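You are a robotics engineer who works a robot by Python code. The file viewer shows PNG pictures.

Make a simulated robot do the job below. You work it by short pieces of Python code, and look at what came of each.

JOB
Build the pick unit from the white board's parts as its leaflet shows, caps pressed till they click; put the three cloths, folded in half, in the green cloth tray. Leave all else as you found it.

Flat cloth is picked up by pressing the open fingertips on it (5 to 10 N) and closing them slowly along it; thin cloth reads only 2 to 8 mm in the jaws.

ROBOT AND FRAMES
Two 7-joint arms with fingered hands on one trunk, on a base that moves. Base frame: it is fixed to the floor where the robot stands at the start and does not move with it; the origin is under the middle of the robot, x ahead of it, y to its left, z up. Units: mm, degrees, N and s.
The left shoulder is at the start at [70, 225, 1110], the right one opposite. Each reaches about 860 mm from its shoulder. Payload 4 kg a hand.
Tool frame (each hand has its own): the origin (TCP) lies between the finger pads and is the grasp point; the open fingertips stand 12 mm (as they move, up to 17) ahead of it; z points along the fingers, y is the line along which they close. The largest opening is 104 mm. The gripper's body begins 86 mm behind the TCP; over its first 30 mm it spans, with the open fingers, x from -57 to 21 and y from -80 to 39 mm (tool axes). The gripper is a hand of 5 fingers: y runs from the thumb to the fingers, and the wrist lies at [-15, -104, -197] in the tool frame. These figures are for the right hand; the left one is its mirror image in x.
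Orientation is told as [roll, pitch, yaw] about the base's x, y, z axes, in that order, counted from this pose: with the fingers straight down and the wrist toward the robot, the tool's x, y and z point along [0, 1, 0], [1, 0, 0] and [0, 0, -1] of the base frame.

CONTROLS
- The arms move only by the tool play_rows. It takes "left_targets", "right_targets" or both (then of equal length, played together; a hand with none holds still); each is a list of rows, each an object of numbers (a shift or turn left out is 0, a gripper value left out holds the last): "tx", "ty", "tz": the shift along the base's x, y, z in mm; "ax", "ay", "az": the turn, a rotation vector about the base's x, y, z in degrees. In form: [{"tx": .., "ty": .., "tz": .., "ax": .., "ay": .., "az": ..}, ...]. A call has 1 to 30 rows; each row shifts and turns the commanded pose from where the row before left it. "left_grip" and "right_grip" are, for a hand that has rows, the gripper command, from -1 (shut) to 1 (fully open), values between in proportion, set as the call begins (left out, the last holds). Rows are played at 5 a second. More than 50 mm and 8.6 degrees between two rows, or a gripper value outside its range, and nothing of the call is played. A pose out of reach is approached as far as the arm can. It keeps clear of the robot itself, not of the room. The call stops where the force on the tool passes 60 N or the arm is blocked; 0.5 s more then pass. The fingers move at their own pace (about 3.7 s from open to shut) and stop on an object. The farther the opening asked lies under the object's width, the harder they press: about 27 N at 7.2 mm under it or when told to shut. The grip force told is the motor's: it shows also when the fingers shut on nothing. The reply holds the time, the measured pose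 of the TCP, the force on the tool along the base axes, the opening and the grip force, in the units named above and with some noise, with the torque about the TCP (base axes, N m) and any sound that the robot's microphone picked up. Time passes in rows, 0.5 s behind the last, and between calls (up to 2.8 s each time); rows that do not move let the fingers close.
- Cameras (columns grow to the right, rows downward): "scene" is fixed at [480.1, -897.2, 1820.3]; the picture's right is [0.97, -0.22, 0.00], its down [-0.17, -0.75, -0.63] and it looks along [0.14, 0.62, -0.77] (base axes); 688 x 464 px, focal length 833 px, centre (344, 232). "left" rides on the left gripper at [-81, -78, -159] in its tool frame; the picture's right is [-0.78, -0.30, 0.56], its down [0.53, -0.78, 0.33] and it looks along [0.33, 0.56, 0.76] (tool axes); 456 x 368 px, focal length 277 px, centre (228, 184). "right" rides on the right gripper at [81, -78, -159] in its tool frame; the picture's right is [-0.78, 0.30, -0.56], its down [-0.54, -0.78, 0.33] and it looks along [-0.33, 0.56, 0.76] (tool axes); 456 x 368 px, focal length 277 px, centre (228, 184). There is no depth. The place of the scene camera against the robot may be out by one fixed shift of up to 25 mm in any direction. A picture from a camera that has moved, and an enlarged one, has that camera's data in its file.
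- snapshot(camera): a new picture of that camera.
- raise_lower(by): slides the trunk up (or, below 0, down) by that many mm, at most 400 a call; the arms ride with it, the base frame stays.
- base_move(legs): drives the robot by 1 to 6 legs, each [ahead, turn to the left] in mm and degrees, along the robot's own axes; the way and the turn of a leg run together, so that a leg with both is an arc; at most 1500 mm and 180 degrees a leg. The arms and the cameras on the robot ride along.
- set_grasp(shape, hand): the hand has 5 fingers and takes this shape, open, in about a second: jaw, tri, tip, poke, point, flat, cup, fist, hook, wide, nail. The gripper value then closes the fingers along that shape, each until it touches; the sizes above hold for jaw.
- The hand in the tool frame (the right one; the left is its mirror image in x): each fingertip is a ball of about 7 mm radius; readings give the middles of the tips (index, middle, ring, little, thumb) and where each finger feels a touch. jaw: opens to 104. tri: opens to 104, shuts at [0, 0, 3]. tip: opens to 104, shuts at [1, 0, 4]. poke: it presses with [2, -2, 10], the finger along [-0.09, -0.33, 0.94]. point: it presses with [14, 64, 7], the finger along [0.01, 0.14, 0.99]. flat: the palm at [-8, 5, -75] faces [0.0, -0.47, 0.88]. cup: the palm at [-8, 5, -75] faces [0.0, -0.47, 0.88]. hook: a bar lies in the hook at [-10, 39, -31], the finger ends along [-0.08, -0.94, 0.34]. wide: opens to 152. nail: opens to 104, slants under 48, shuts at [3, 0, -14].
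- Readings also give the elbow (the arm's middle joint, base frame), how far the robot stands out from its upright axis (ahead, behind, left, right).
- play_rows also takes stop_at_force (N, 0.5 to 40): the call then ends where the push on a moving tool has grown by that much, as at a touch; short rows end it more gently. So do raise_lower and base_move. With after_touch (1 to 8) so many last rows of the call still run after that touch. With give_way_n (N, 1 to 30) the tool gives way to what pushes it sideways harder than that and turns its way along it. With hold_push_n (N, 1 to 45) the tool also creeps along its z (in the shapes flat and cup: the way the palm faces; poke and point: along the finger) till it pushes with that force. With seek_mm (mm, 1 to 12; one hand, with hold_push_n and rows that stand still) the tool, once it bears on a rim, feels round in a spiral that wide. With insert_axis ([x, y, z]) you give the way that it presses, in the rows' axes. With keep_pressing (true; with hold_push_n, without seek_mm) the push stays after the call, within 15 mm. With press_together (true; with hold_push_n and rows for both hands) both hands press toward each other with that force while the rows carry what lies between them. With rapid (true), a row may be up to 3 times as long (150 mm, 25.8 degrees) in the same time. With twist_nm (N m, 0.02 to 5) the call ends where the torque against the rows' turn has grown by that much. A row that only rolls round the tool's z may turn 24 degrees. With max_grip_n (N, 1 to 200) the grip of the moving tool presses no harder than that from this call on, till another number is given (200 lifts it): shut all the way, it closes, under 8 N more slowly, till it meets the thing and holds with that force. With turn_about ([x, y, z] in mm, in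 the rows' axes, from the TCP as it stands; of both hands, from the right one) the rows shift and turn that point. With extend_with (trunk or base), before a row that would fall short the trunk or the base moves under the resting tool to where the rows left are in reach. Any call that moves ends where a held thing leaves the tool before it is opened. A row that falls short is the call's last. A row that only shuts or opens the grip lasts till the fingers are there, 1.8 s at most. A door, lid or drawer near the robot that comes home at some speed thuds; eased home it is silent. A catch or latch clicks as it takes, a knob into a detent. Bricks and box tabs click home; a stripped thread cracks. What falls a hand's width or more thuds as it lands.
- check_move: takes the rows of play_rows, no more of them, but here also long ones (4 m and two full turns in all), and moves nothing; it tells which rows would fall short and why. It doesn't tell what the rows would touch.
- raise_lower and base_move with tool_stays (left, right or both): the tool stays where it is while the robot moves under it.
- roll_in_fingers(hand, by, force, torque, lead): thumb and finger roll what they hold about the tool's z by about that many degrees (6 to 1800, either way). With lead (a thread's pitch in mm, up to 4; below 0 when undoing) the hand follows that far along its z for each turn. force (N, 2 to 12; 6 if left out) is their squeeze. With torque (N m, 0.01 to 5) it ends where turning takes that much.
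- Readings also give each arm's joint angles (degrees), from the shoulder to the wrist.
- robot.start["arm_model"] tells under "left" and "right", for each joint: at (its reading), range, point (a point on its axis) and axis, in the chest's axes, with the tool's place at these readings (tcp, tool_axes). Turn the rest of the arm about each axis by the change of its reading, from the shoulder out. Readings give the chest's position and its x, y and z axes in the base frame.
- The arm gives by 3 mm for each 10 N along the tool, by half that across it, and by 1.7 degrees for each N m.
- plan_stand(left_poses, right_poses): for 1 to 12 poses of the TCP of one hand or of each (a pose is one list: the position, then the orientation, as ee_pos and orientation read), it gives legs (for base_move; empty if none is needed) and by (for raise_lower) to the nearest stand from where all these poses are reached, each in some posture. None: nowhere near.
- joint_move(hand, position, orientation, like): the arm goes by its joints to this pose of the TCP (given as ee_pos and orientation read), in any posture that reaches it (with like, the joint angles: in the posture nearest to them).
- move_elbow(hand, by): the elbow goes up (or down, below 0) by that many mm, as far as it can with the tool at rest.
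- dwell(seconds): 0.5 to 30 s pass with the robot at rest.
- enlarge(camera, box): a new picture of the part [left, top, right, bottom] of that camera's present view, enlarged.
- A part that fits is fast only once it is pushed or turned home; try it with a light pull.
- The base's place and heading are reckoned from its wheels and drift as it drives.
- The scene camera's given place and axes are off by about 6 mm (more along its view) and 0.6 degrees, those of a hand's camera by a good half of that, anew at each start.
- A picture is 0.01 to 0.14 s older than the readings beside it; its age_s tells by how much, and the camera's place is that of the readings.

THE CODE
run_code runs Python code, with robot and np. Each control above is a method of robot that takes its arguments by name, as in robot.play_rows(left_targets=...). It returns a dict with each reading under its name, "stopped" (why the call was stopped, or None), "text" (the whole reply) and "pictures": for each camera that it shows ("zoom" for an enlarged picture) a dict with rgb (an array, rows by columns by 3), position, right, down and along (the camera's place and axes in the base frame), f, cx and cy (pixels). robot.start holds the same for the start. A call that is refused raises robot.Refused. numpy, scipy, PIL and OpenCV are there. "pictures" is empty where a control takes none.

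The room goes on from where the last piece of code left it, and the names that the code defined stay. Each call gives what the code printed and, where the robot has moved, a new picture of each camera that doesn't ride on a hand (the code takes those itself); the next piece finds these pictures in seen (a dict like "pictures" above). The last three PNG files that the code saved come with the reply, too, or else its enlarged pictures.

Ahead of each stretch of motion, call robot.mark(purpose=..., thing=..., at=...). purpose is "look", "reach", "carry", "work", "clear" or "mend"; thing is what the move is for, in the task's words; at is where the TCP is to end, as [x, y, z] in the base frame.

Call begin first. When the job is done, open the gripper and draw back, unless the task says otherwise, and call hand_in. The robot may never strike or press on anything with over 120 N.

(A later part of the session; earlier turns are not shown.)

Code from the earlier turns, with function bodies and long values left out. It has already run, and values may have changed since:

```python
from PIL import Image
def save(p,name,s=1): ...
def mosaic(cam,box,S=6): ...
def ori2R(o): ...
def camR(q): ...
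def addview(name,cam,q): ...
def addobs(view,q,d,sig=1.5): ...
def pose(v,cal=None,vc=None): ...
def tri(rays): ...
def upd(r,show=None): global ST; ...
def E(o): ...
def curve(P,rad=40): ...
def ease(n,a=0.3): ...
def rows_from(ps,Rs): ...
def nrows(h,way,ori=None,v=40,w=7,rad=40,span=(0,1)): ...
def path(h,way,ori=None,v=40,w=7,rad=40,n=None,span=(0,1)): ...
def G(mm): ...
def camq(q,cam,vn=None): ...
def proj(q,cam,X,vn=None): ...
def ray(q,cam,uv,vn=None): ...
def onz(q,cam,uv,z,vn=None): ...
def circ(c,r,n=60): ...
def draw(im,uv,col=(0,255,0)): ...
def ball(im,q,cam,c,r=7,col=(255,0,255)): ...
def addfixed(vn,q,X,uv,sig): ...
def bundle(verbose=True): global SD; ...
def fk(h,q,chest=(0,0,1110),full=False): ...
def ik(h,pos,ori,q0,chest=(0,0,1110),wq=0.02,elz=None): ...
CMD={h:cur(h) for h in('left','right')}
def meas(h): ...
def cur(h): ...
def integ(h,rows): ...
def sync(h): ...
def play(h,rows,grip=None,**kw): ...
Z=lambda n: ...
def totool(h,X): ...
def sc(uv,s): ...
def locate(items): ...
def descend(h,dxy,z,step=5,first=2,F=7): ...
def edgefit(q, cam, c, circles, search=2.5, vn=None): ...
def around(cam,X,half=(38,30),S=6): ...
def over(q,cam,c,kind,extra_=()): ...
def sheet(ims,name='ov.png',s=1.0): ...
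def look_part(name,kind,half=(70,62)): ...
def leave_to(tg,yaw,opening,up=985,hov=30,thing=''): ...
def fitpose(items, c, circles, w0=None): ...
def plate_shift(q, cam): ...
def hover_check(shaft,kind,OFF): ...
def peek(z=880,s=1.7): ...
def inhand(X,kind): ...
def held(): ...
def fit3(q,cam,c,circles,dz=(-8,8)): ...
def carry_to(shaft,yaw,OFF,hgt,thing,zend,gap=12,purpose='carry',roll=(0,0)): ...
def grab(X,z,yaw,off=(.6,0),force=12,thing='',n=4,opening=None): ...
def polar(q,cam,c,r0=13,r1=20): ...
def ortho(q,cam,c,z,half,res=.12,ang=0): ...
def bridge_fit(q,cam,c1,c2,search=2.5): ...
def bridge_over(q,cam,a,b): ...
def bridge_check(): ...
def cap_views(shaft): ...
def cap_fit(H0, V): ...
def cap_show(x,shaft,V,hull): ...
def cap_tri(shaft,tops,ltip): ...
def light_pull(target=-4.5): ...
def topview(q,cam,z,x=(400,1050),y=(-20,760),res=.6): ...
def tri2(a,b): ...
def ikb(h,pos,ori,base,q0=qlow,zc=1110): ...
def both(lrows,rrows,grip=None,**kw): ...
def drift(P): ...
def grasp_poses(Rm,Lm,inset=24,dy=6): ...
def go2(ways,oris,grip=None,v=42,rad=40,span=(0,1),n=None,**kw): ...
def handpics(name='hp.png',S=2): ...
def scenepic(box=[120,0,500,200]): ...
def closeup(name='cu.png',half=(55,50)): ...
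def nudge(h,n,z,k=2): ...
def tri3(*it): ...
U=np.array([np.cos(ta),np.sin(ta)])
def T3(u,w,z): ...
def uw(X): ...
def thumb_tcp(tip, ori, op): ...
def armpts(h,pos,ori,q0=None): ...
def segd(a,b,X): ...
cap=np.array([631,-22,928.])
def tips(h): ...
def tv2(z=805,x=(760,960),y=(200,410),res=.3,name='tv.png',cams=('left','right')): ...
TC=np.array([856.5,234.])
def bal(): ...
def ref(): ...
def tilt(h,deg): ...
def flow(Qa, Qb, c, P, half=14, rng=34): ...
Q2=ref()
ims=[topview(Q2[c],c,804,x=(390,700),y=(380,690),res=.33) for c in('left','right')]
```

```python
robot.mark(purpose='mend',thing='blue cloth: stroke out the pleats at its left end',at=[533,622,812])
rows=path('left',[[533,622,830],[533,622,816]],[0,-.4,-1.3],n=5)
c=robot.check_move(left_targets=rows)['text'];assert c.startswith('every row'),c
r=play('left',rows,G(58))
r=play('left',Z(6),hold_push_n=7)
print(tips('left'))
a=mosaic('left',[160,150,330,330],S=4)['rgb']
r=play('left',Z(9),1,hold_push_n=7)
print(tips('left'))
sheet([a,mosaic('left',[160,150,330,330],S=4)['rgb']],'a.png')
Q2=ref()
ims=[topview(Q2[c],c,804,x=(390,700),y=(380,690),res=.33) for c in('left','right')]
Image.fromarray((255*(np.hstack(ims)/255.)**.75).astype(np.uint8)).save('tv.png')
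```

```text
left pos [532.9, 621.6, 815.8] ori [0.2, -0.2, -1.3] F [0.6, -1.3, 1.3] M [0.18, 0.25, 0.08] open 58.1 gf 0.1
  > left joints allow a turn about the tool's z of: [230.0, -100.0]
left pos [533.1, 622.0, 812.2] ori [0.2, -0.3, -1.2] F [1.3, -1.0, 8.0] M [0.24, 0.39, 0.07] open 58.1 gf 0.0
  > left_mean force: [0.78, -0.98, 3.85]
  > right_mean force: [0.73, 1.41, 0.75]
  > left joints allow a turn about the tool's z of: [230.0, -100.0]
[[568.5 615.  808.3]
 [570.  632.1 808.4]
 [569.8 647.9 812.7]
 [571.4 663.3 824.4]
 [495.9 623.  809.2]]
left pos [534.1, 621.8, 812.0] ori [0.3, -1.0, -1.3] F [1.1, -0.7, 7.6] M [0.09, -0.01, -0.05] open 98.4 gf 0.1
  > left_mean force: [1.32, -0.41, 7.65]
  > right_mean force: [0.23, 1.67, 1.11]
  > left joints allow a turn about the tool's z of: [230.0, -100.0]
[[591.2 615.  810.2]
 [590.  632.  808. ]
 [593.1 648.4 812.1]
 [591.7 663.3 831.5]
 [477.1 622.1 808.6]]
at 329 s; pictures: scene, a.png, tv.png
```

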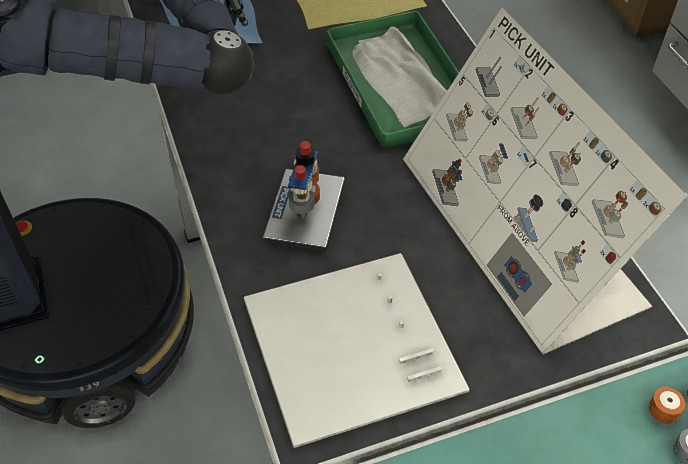

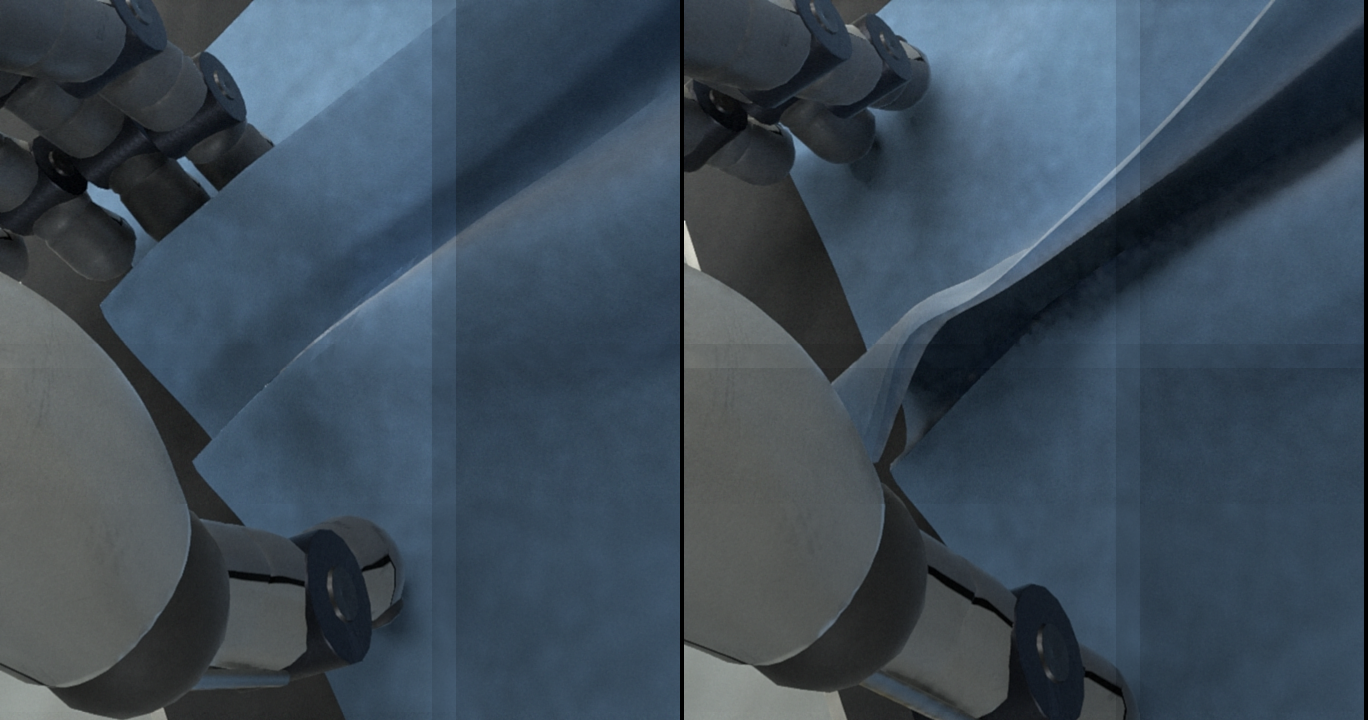

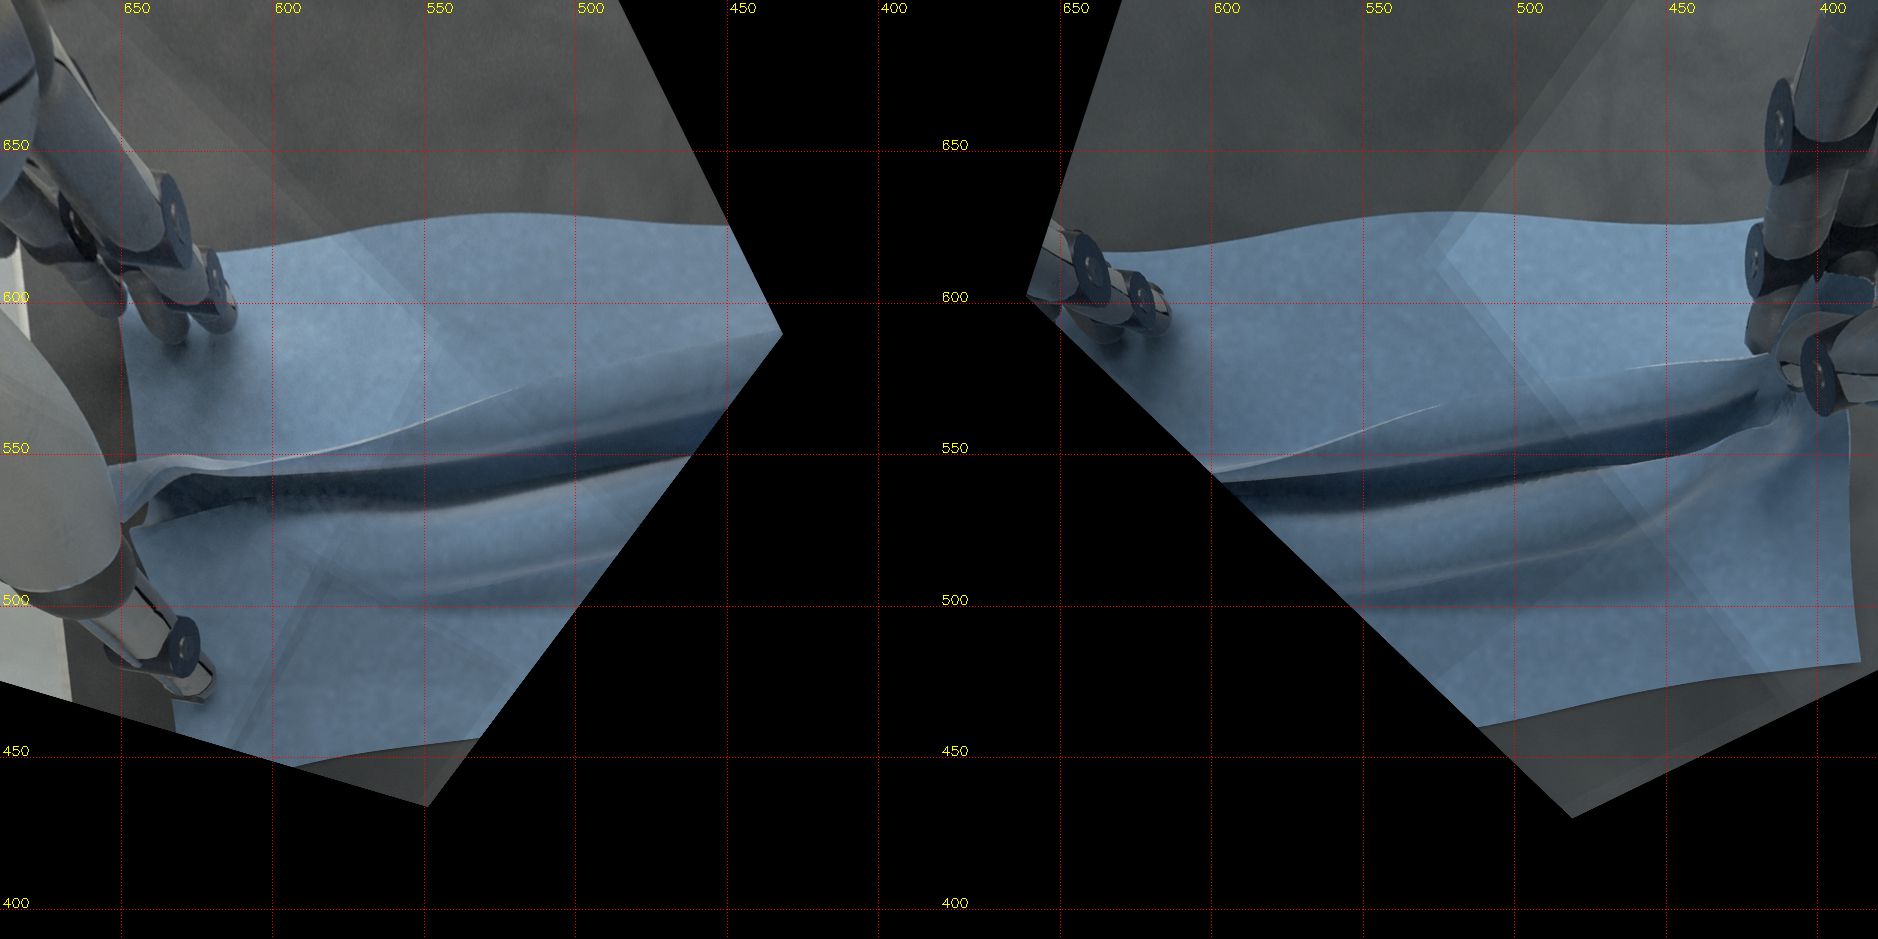

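```python
robot.mark(purpose='mend',thing='blue cloth: pinch the standing fold',at=[530,620,812])
CMD['left']=(np.array([534,622,808.]),E([0,-.6,-1.3]))
r=play('left',[dict(tz=6),dict(tz=5)])
r=play('left',[dict(tx=-1,ty=-.5,ay=-.2)]*3+Z(8),G(36))
print(tips('left'))
sheet([mosaic('left',[160,150,330,330],S=5)['rgb']],'a.png')
```

```text
left pos [533.1, 622.0, 818.6] ori [-0.1, -0.4, -1.4] F [0.9, -0.9, 0.1] M [0.18, 0.22, 0.02] open 98.8 gf 0.1
  > left joints allow a turn about the tool's z of: [230.0, -100.0]
left pos [529.8, 620.1, 818.8] ori [0.1, -0.9, -1.3] F [0.9, -0.8, 0.9] M [0.21, 0.31, 0.06] open 36.5 gf 0.0
  > left_mean force: [0.9, -0.96, 0.79]
  > right_mean force: [0.22, 1.52, 1.74]
  > left joints allow a turn about the tool's z of: [230.0, -100.0]
[[555.1 613.9 815.4]
 [554.7 630.3 815.6]
 [556.6 646.6 819.8]
 [558.4 662.5 830.7]
 [504.1 620.4 814.9]]
at 332 s; pictures: scene, a.png
```

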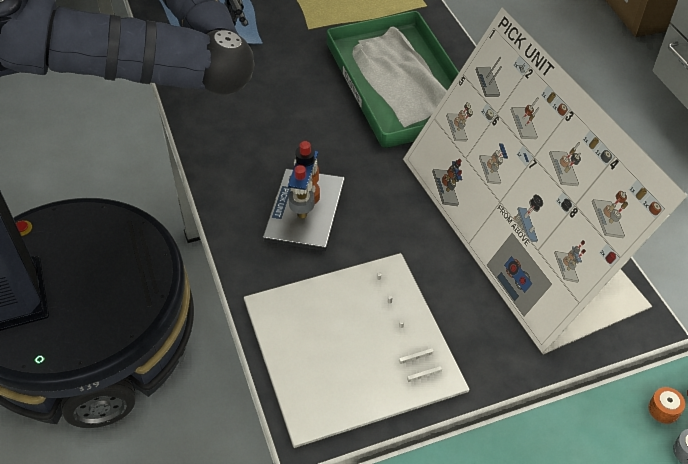

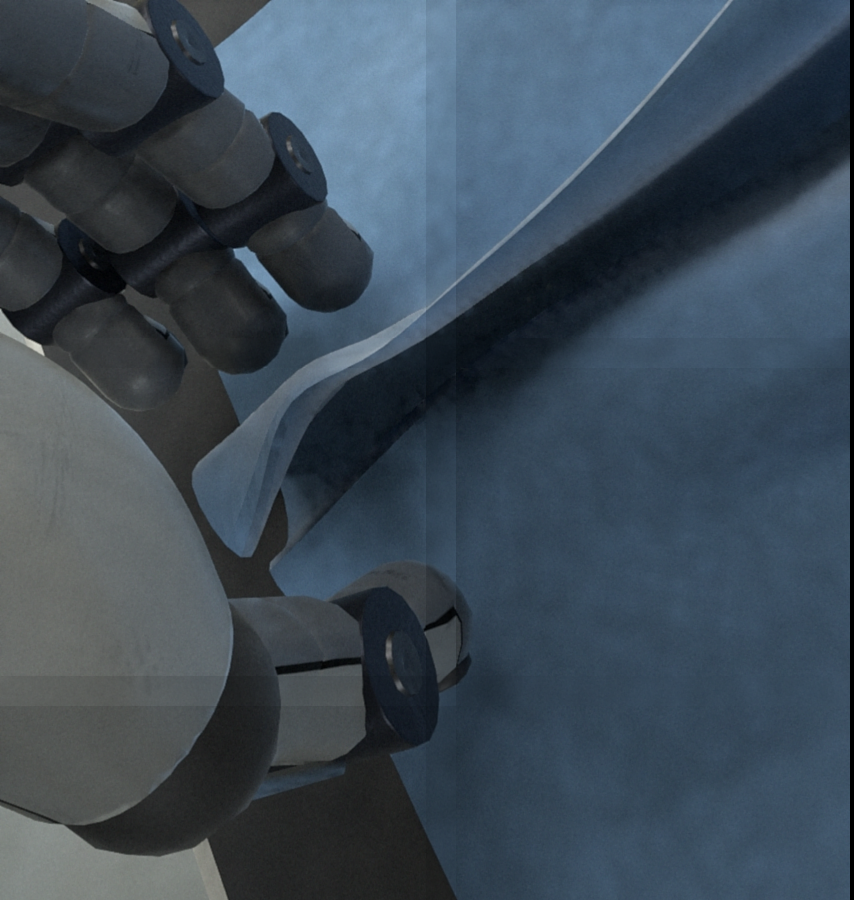

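```python
r=play('left',[dict(tz=-3,tx=.5)]+Z(5),hold_push_n=8)
print(tips('left'))
r=play('left',Z(8),-1,hold_push_n=8,max_grip_n=18)
print(tips('left'))
a=mosaic('left',[160,150,330,330],S=4)['rgb']
sheet([a],'a.png')
Q2=ref()
ims=[topview(Q2[c],c,804,x=(390,700),y=(380,690),res=.33) for c in('left','right')]
Image.fromarray((255*(np.hstack(ims)/255.)**.75).astype(np.uint8)).save('tv.png')
```

```text
left pos [530.2, 619.8, 812.3] ori [0.1, -0.8, -1.4] F [-0.2, -1.7, 7.6] M [0.38, 0.41, 0.15] open 37.6 gf 0.0
  > left_mean force: [0.28, -1.81, 6.94]
  > left_touch: [-, -, -, -, [-3.3, -29.2, 12.5]]
  > right_mean force: [0.73, 2.16, 1.97]
  > left joints allow a turn about the tool's z of: [230.0, -100.0]
[[555.5 613.6 808.8]
 [555.1 630.  809.1]
 [557.  646.3 813.2]
 [558.9 662.2 824.2]
 [504.5 620.1 808.4]]
left pos [530.0, 618.9, 813.1] ori [0.1, -0.9, -1.4] F [-1.4, -3.1, 8.3] M [0.35, 0.22, 0.31] open 0.0 gf 17.8
  > left_mean force: [-2.27, -2.53, 7.47]
  > left_touch: [-, -, -, -, [-0.9, -17.9, 13.0]]
  > right_mean force: [0.45, 1.8, 1.94]
  > left joints allow a turn about the tool's z of: [230.0, -100.0]
[[530.7 615.  809.5]
 [529.  630.7 809.4]
 [531.5 645.1 813.2]
 [532.3 661.8 825.4]
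 [518.2 621.2 809.1]]
at 337 s; pictures: scene, a.png, tv.png
```

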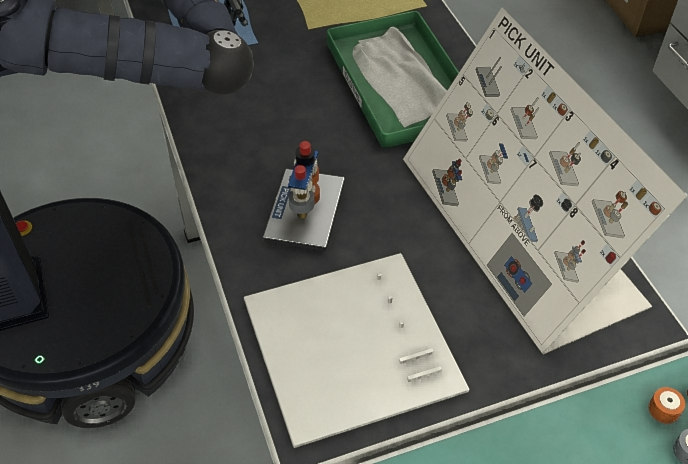

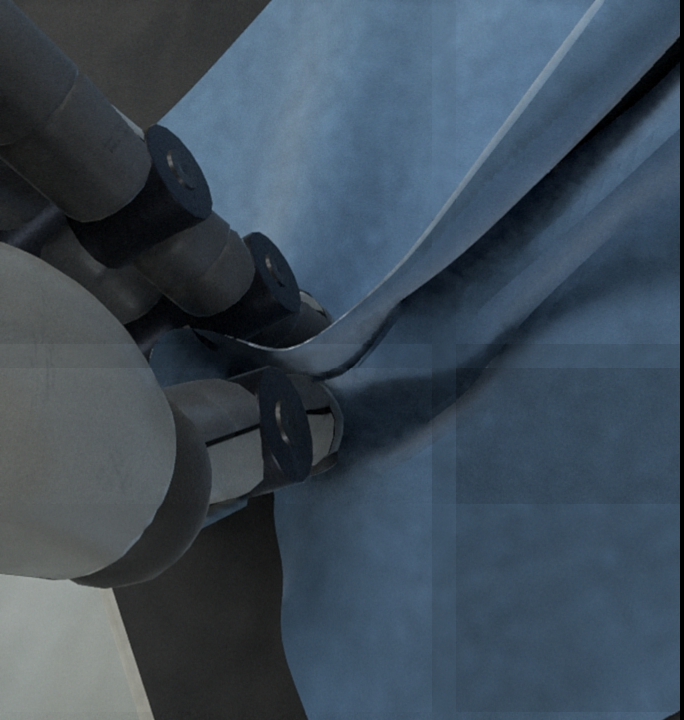

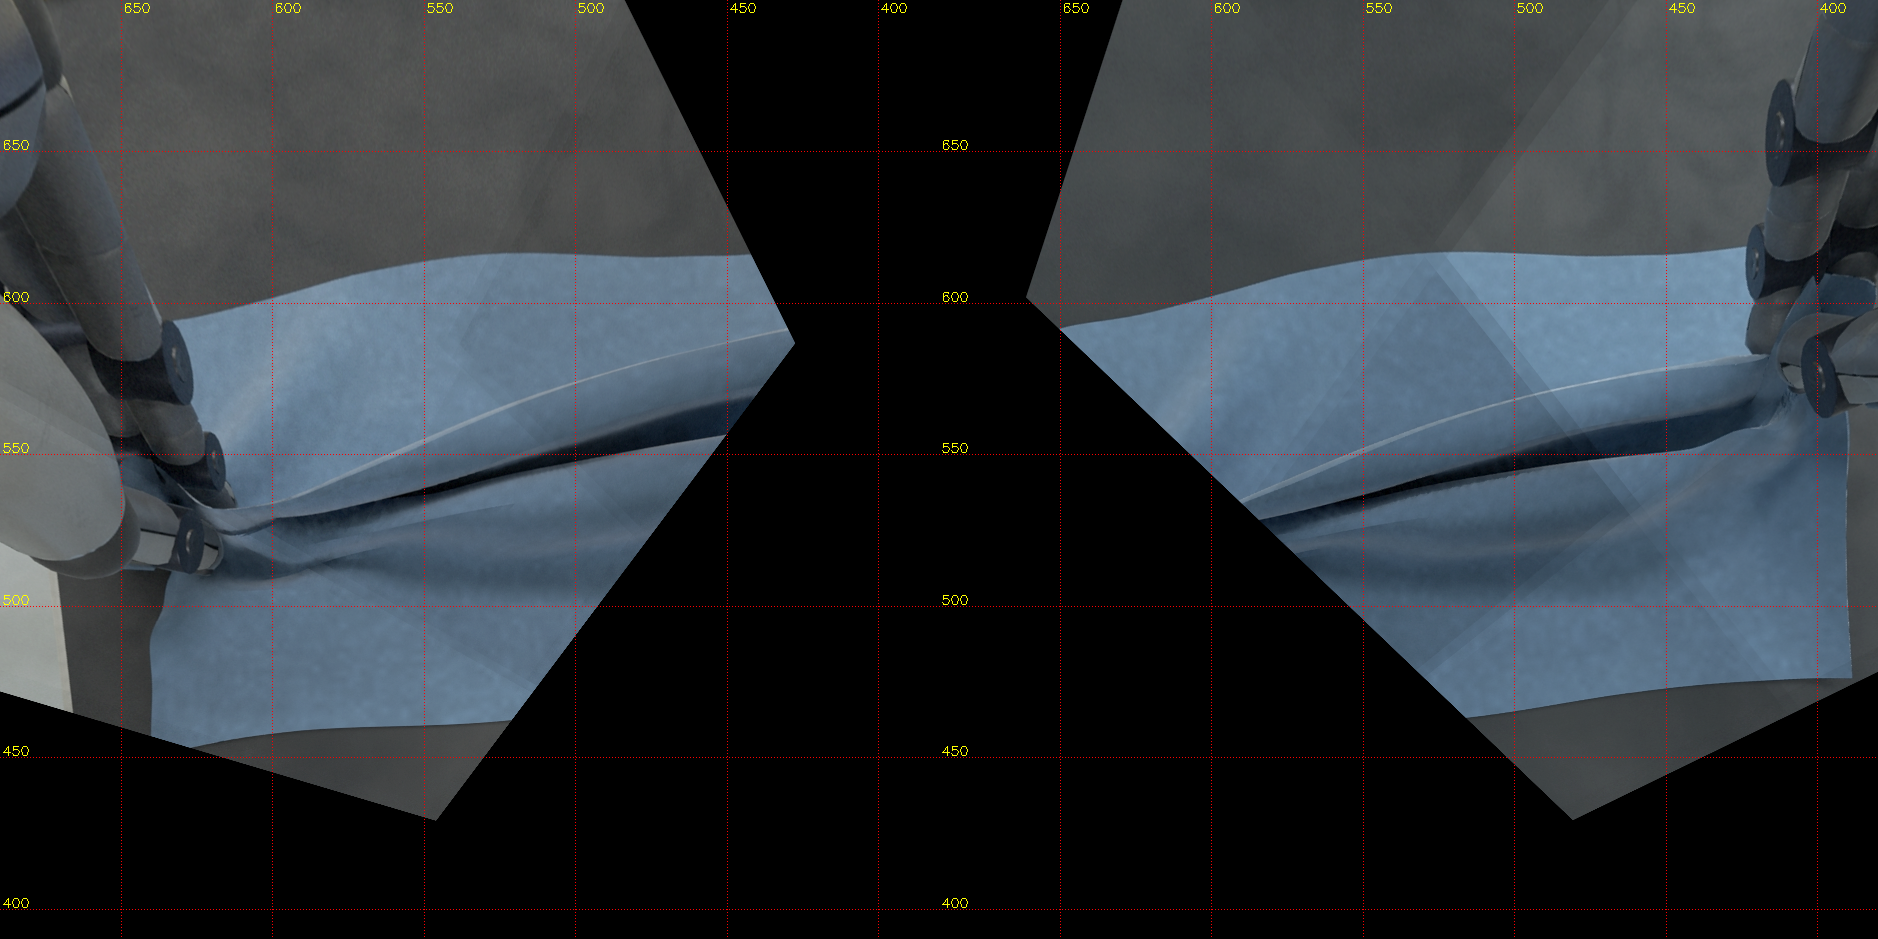

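```python
robot.mark(purpose='carry',thing='blue cloth: lift by its middle so it folds in half',at=[556,424,945])
CMD['left']=(np.array([530,619,810.]),cur('left')[1])
r=go2({'left':[[531,620,870],[536,622,945]],'right':[[551,427,885],[554,425,945]]},{'left':[0,-3,-1.3],'right':[0,-3,10.7]},v=28,rad=20)
print(tips('left'),tips('right'))
handpics();closeup()
q=mosaic('scene',[120,0,330,110],S=6);Image.fromarray(q['rgb']).save('a.png')
```

```text
left pos [536.5, 623.8, 944.6] ori [0.1, -2.9, -1.2] F [-0.3, -1.1, 0.5] M [0.1, 0.04, 0.02] open 0.0 gf 17.5
right pos [554.5, 424.5, 947.4] ori [-0.3, -2.4, 10.6] F [1.5, 1.1, 0.5] M [0.05, 0.26, 0.0] open 8.4 gf 27.1
  > left joints allow a turn about the tool's z of: [230.0, -100.0]
  > right joints allow a turn about the tool's z of: [100.0, -250.0]
[[537.3 619.9 941. ]
 [535.6 635.6 940.9]
 [537.9 650.  944.7]
 [538.2 666.8 956.9]
 [524.9 626.1 940.2]] [[567.1 431.7 943.1]
 [567.  414.9 946.1]
 [567.1 398.3 947.2]
 [601.1 389.4 960.9]
 [557.3 424.6 949.2]]
at 340 s; pictures: scene, hp.png, cu.png, a.png
```

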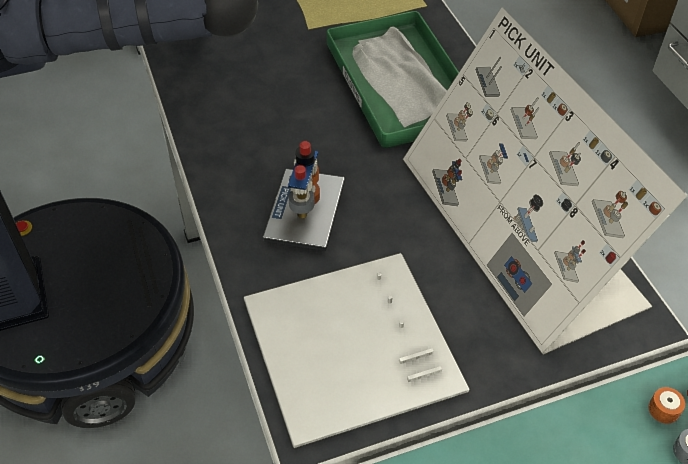

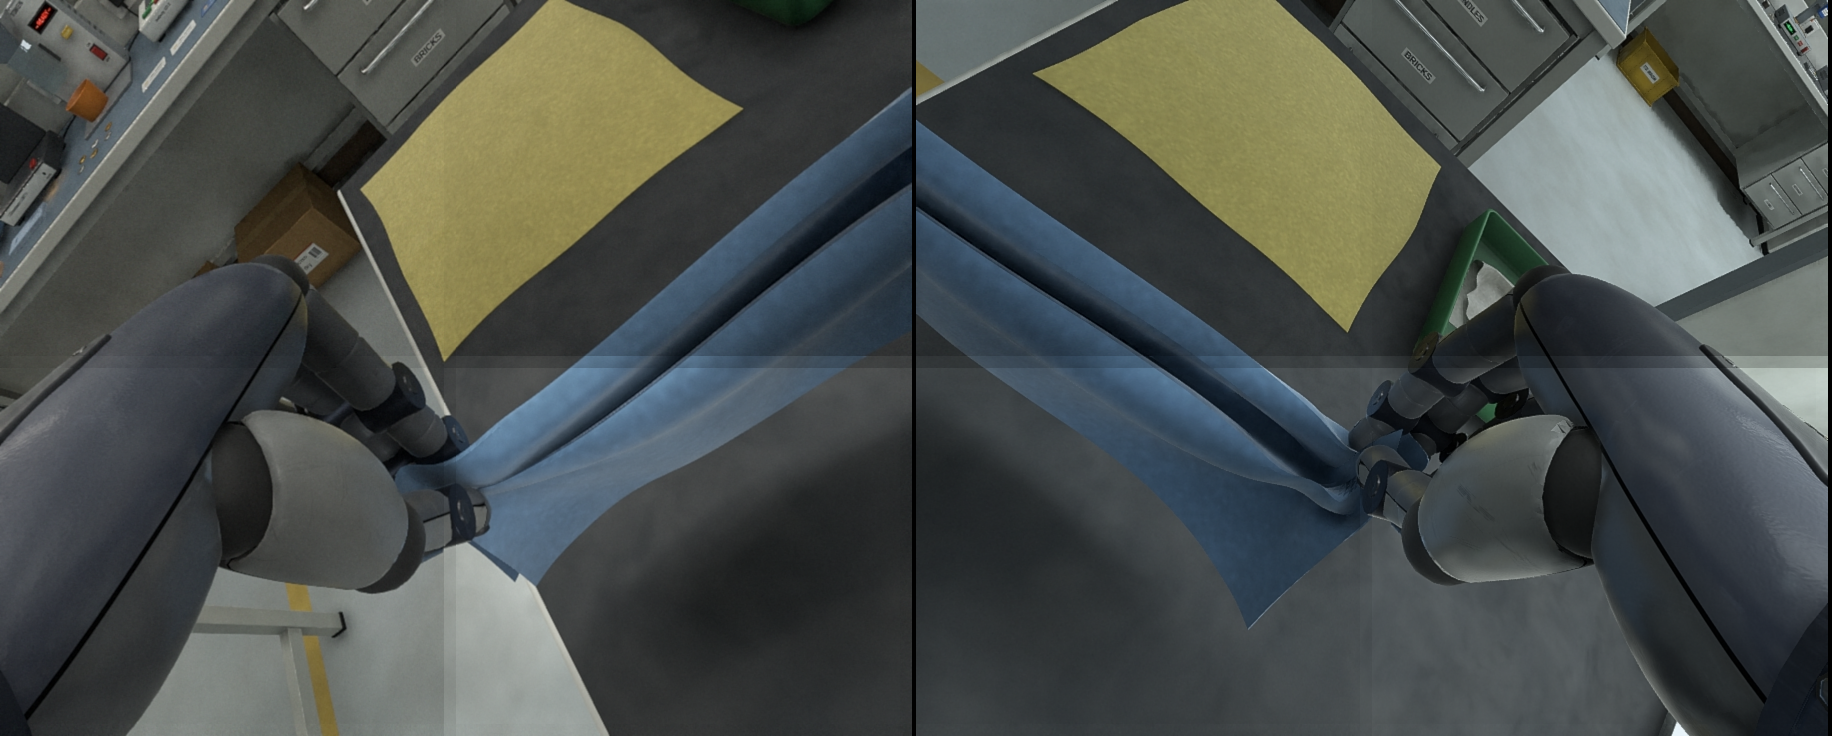

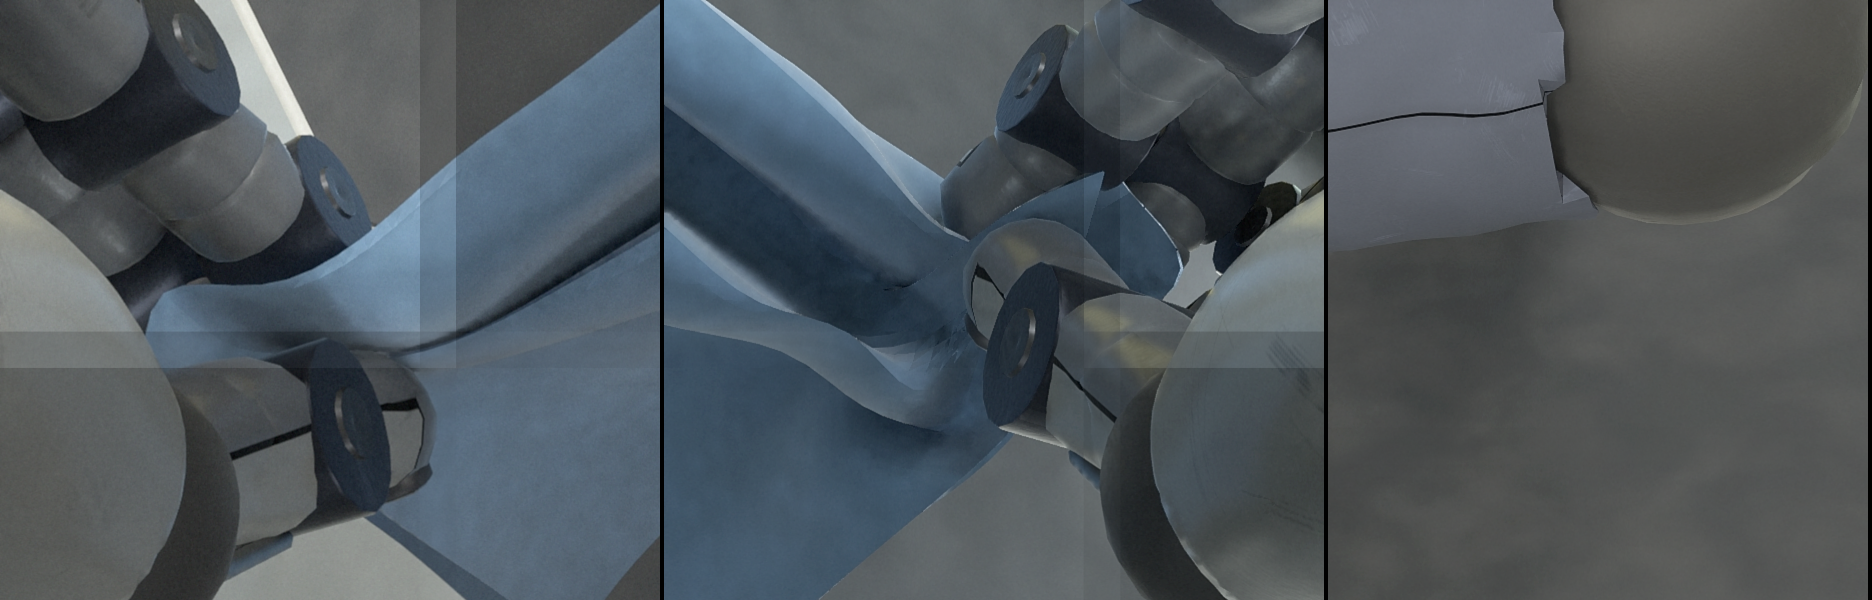

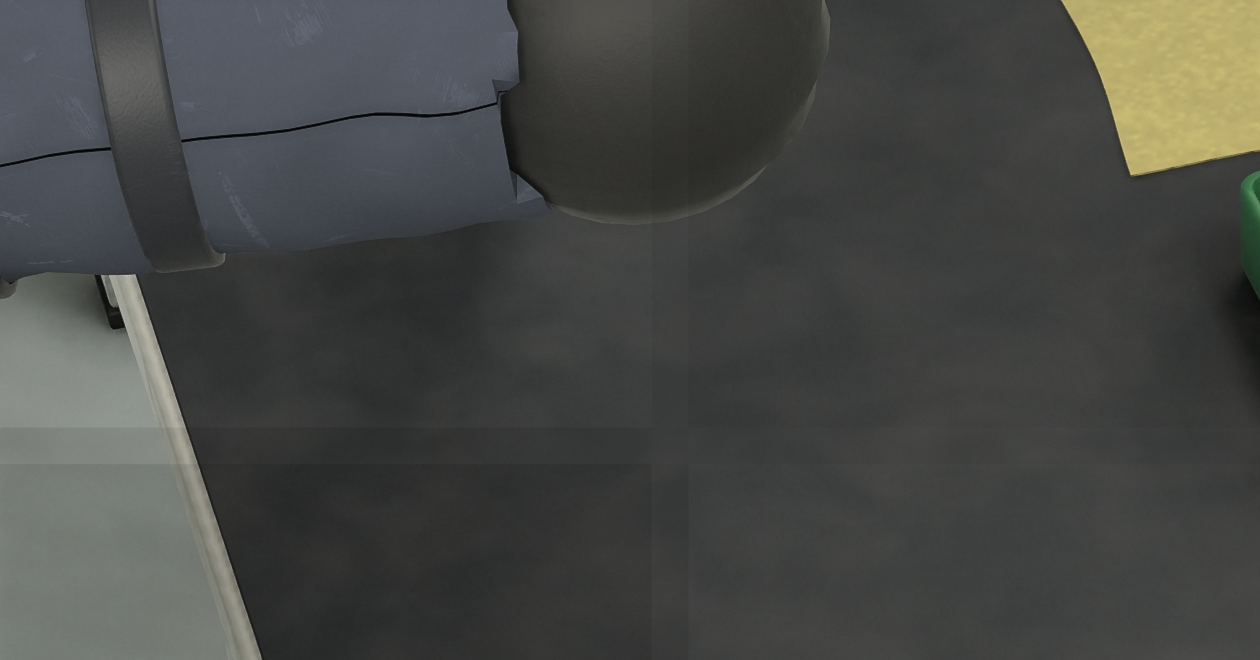

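```python
for h,w,yaw in(('right',-99,12),('left',101,0)):
    for pit,u,z in((-24,52,945),(-28,40,908),(-33,5,872),(-35,-26,832),(-28,-26,832)):
        p=T3(u,w,z);q,e,P=armpts(h,p,[0,pit,yaw]);print(h,pit,p.round(),np.round(q),round(e,2),P[3].round(),P[5].round(),segd(P[3],P[5],cap).round())
ways={'left':[T3(-120,190,985),T3(30,101,965),T3(50,101,935)],'right':[T3(-120,-10,990),T3(30,-99,975),T3(52,-99,948)]}
oris={'left':[0,-25,0],'right':[0,-25,12]}
n=max(nrows(h,ways[h],oris[h],42,7,60,(0,1)) for h in ways)
rows={h:path(h,ways[h],oris[h],rad=60,n=n) for h in ways}
print(n,robot.check_move(left_targets=rows['left'],right_targets=rows['right'])['text'])
P={h:cur(h)[0]+np.cumsum([[r_.get(k,0) for k in('tx','ty','tz')] for r_ in rows[h]],0) for h in ways}
print(np.linalg.norm(P['left']-P['right'],axis=1).round(),np.linalg.norm(cur('left')[0]-cur('right')[0]))
```

```text
right -24 [919. 141. 945.] [ 88.  46. -91.  74.  52. -33.  43.] 0.03 [ 483.  -67. 1100.] [ 750.   90. 1083.] 167.0
right -28 [907. 140. 908.] [ 85.  48. -96.  79.  34. -28.  62.] 0.02 [ 473.  -79. 1088.] [ 729.   87. 1033.] 134.0
right -33 [872. 136. 872.] [ 74.  54. -90.  88.   9. -29.  81.] 0.02 [ 446. -103. 1054.] [685.  81. 980.] 90.0
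right -35 [842. 133. 832.] [ 67.  56. -89.  93.  -8. -31.  94.] 0.02 [ 426. -115. 1031.] [650.  77. 934.] 69.0
right -28 [842. 133. 832.] [ 73.  56. -93.  92.  11. -31.  81.] 0.01 [ 437. -111. 1050.] [664.  80. 957.] 79.0
left -24 [897. 340. 945.] [ 84.  -3. -83.  51.  28. -55.  65.] 0.02 [ 499.  571. 1077.] [ 721.  355. 1083.] 417.0
left -28 [885. 339. 908.] [ 78.  -1. -85.  58.  17. -55.  73.] 0.02 [ 494.  586. 1046.] [ 700.  354. 1033.] 396.0
left -33 [850. 335. 872.] [ 72.   3. -87.  69.   3. -60.  83.] 0.01 [ 483.  607. 1010.] [655. 350. 981.] 376.0
left -35 [820. 332. 832.] [ 67.   5. -89.  74.  -5. -63.  89.] 0.02 [471. 615. 981.] [621. 346. 934.] 369.0
left -28 [820. 332. 832.] [ 69.   4. -87.  72.   5. -63.  83.] 0.01 [477. 612. 993.] [635. 346. 957.] 370.0
17 every row is in reach
left fingertips at the last pose, as now bent (base frame): [[897.0, 335.0, 933.0], [895.0, 351.0, 932.0], [895.0, 366.0, 935.0], [890.0, 382.0, 946.0], [885.0, 341.0, 926.0]]
right fingertips at the last pose, as now bent (base frame): [[932.0, 148.0, 949.0], [932.0, 131.0, 951.0], [931.0, 116.0, 951.0], [958.0, 105.0, 976.0], [921.0, 140.0, 951.0]]
[200. 200. 200. 200. 200. 199. 199. 199. 199. 199. 199. 200. 200. 200. 200. 200. 200.] 200.13078224001418
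at 340 s; pictures: scene
```

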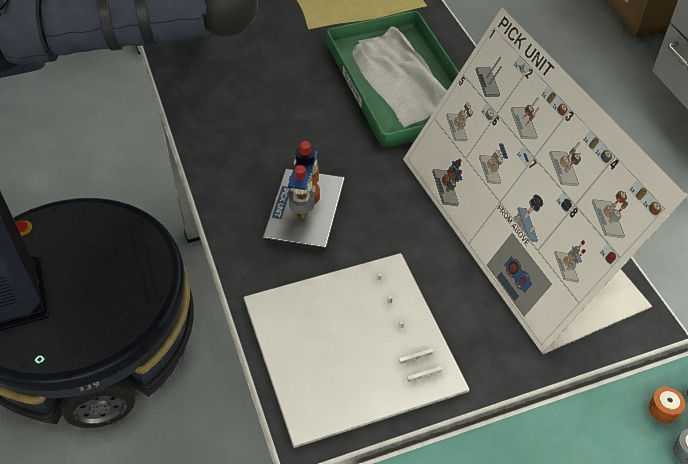

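```python
oris={'left':[0,-26,-5],'right':[0,-22,8]}
robot.mark(purpose='carry',thing='blue cloth into the green cloth tray',at=[float(x) for x in T3(-26,-99,832).round()])
r=go2(ways,oris,v=42,rad=60)
print(r['right_elbow'],r['right_joint angles'],r['left_elbow'],r['left_joint angles'])
for pit,u,z in((-22,40,908),(-24,5,872),(-25,-26,832),(-22,-26,832)):
    p=T3(u,-99,z);q,e,P=armpts('right',p,[0,pit,8]);print(pit,np.round(q),P[3].round(),P[5].round(),segd(P[3],P[5],cap).round())
handpics()
q=mosaic('scene',[320,0,480,150],S=6);Image.fromarray(q['rgb']).save('a.png')
```

```text
left pos [894.5, 339.0, 934.5] ori [0.0, -25.8, -5.1] F [-0.8, -0.1, -1.6] M [-0.24, -0.2, 0.02] open 0.0 gf 17.8
right pos [919.6, 140.9, 947.1] ori [0.2, -22.4, 7.8] F [-0.3, 2.0, 1.4] M [-0.23, 0.23, -0.23] open 8.4 gf 26.5
  > left joints allow a turn about the tool's z of: [30.0, -40.0]
  > right joints allow a turn about the tool's z of: [100.0, -20.0]
[486.0, -60.0, 1087.1] [83.8, 44.4, -83.4, 73.7, 48.1, -40.6, 44.6] [494.0, 587.0, 1059.0] [80.2, -0.8, -80.1, 54.4, 24.8, -50.7, 61.5]
-22 [ 80.  46. -84.  77.  43. -39.  49.] [ 480.  -67. 1069.] [ 740.  101. 1052.] 139.0
-24 [ 72.  51. -81.  86.  30. -39.  60.] [ 455.  -91. 1044.] [ 700.   97. 1010.] 108.0
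-25 [ 63.  54. -78.  92.  19. -39.  67.] [ 433. -104. 1019.] [667.  93. 967.] 85.0
-22 [ 67.  53. -80.  91.  25. -40.  64.] [ 440. -102. 1029.] [675.  94. 976.] 90.0
at 344 s; pictures: scene, hp.png, a.png
```

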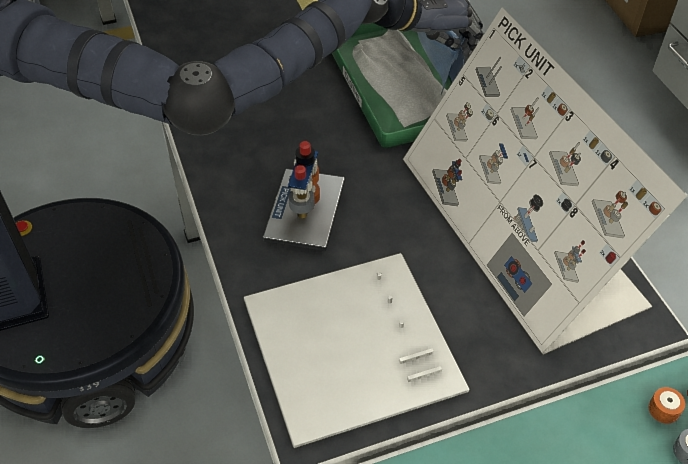

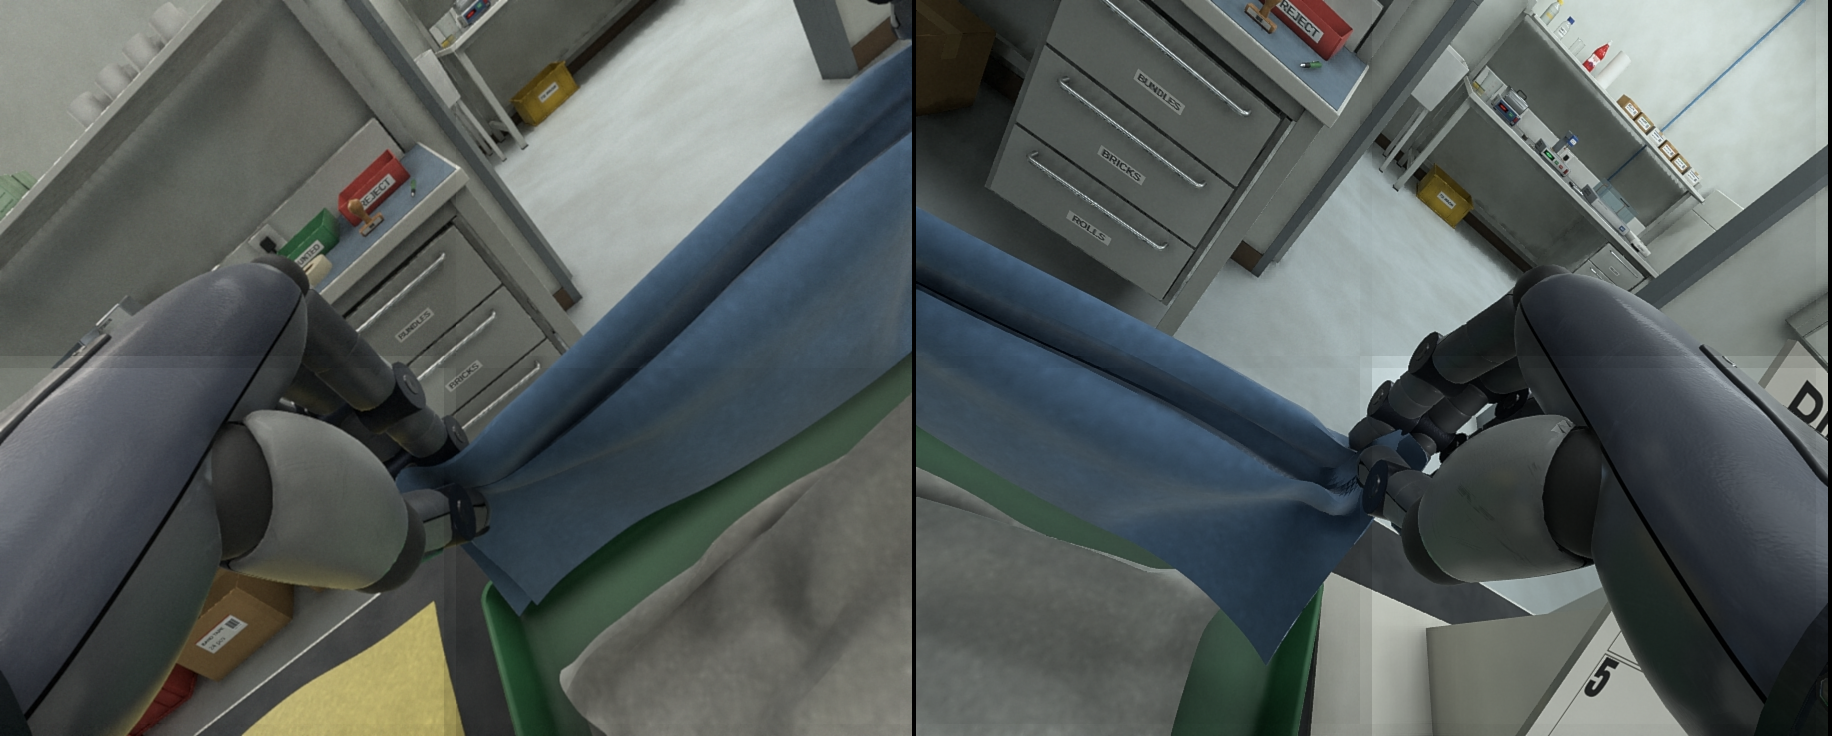

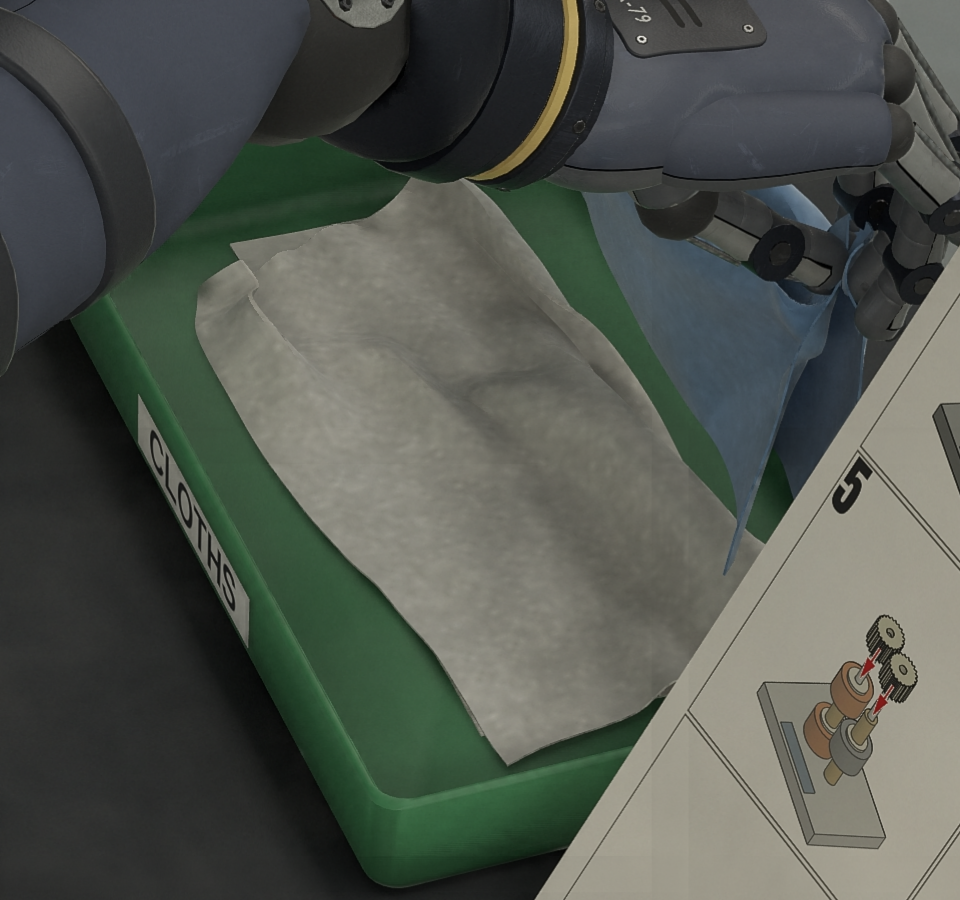

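```python
qL=mosaic('left',[0,0,456,368],S=2);qR=mosaic('right',[0,0,456,368],S=2)
X,e=tri3((qR,'right',(351,664)),(q,'scene',(726,575)));print('near flap right corner',X,uw(X),e)
# lower edge: intersect rays with vertical planes u=const
def onu(qq,cam,uv,u):
    p,d=ray(qq,cam,uv);t=(u-(p[:2]-TC)@U)/(d[:2]@U);Y=p+t*d;return np.r_[uw(Y),Y[2].round()]
for u in(30,40,50,60):
    print(u,'Lnear',onu(qL,'left',(537,605),u),'Lfar',onu(qL,'left',(522,617),u),'mid L',onu(qL,'left',(800,432),u),'mid R',onu(qR,'right',(100,493),u),'scene',onu(q,'scene',(640,335),u))
tv2(z=812,x=(740,980),y=(70,410),res=.55,cams=('scene',))
```

```text
near flap right corner [894. 118. 863.] [  24.5 -119.4] [0.4, 0.4]
30 Lnear [ 30.  111.1 882. ] Lfar [ 30.  118.2 882. ] mid L [ 30.    5.9 876. ] mid R [ 30.  -9. 881.] scene [ 30. -45. 890.]
40 Lnear [ 40.  115.8 870. ] Lfar [ 40.  123.5 869. ] mid L [ 40.    2.6 864. ] mid R [ 40.  -8. 864.] scene [ 40.  -25.3 873. ]
50 Lnear [ 50.  120.6 858. ] Lfar [ 50.  128.9 857. ] mid L [ 50.   -0.7 851. ] mid R [ 50.  -7. 848.] scene [ 50.   -5.6 855. ]
60 Lnear [ 60.  125.4 846. ] Lfar [ 60.  134.2 845. ] mid L [ 60.   -4.1 838. ] mid R [ 60.  -6. 831.] scene [ 60.   14.1 838. ]
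at 344 s; pictures: tv.png
```

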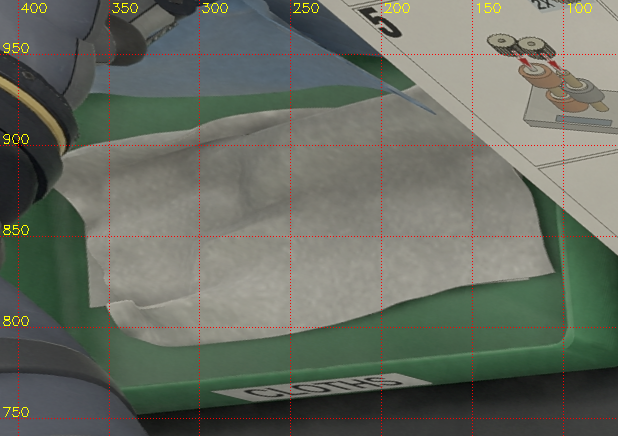

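```python
oris={'left':[0,-35,-5],'right':[0,-42,8]}
ways={'left':[T3(52,101,897)],'right':[T3(64,-98,912)]}
q_,e,P=armpts('right',ways['right'][0],oris['right']);print(np.round(q_),P[3].round(),P[5].round(),segd(P[3],P[5],cap).round())
assert segd(P[3],P[5],cap)>88
r=go2(ways,oris,n=6,span=(0,.9))
print(r['right_elbow'],r['right_joint angles'])
handpics()
q=mosaic('scene',[320,0,480,150],S=6);Image.fromarray(q['rgb']).save('a.png')
```

```text
[ 59.  43. -61.  78.   3. -29.  66.] [459. -61. 989.] [725. 100. 989.] 82.0
Traceback (most recent call last):
  File "code119", line 4, in <module>
    assert segd(P[3],P[5],cap)>88
           ^^^^^^^^^^^^^^^^^^^^^^
AssertionError
at 344 s; pictures: none, as the robot has not moved
```

```python
oris={'left':[0,-35,-5],'right':[0,-37,8]}
ways={'left':[T3(52,101,897)],'right':[T3(67,-98,913)]}
q_,e,P=armpts('right',ways['right'][0],oris['right']);print(np.round(q_),P[3].round(),P[5].round(),segd(P[3],P[5],cap).round())
assert segd(P[3],P[5],cap)>88
r=go2(ways,oris,n=6,span=(0,.9))
print(r['right_elbow'],r['right_joint angles'])
handpics()
q=mosaic('scene',[320,0,480,150],S=6);Image.fromarray(q['rgb']).save('a.png')
```

```text
[ 67.  44. -70.  76.  14. -31.  63.] [ 471.  -61. 1017.] [ 736.  101. 1008.] 98.0
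left pos [897.5, 339.7, 897.6] ori [-0.4, -35.2, -4.9] F [2.0, -0.2, 0.2] M [-0.02, 0.27, -0.13] open 0.0 gf 18.3
right pos [933.3, 143.8, 912.7] ori [-0.3, -36.7, 8.1] F [-2.6, 1.2, 1.8] M [-0.23, 0.2, -0.08] open 8.4 gf 26.6
  > left joints allow a turn about the tool's z of: [40.0, -50.0]
  > right joints allow a turn about the tool's z of: [130.0, -90.0]
[474.0, -63.0, 1035.0] [70.9, 44.9, -76.9, 75.7, 13.4, -30.1, 68.5]
at 346 s; pictures: scene, hp.png, a.png
```

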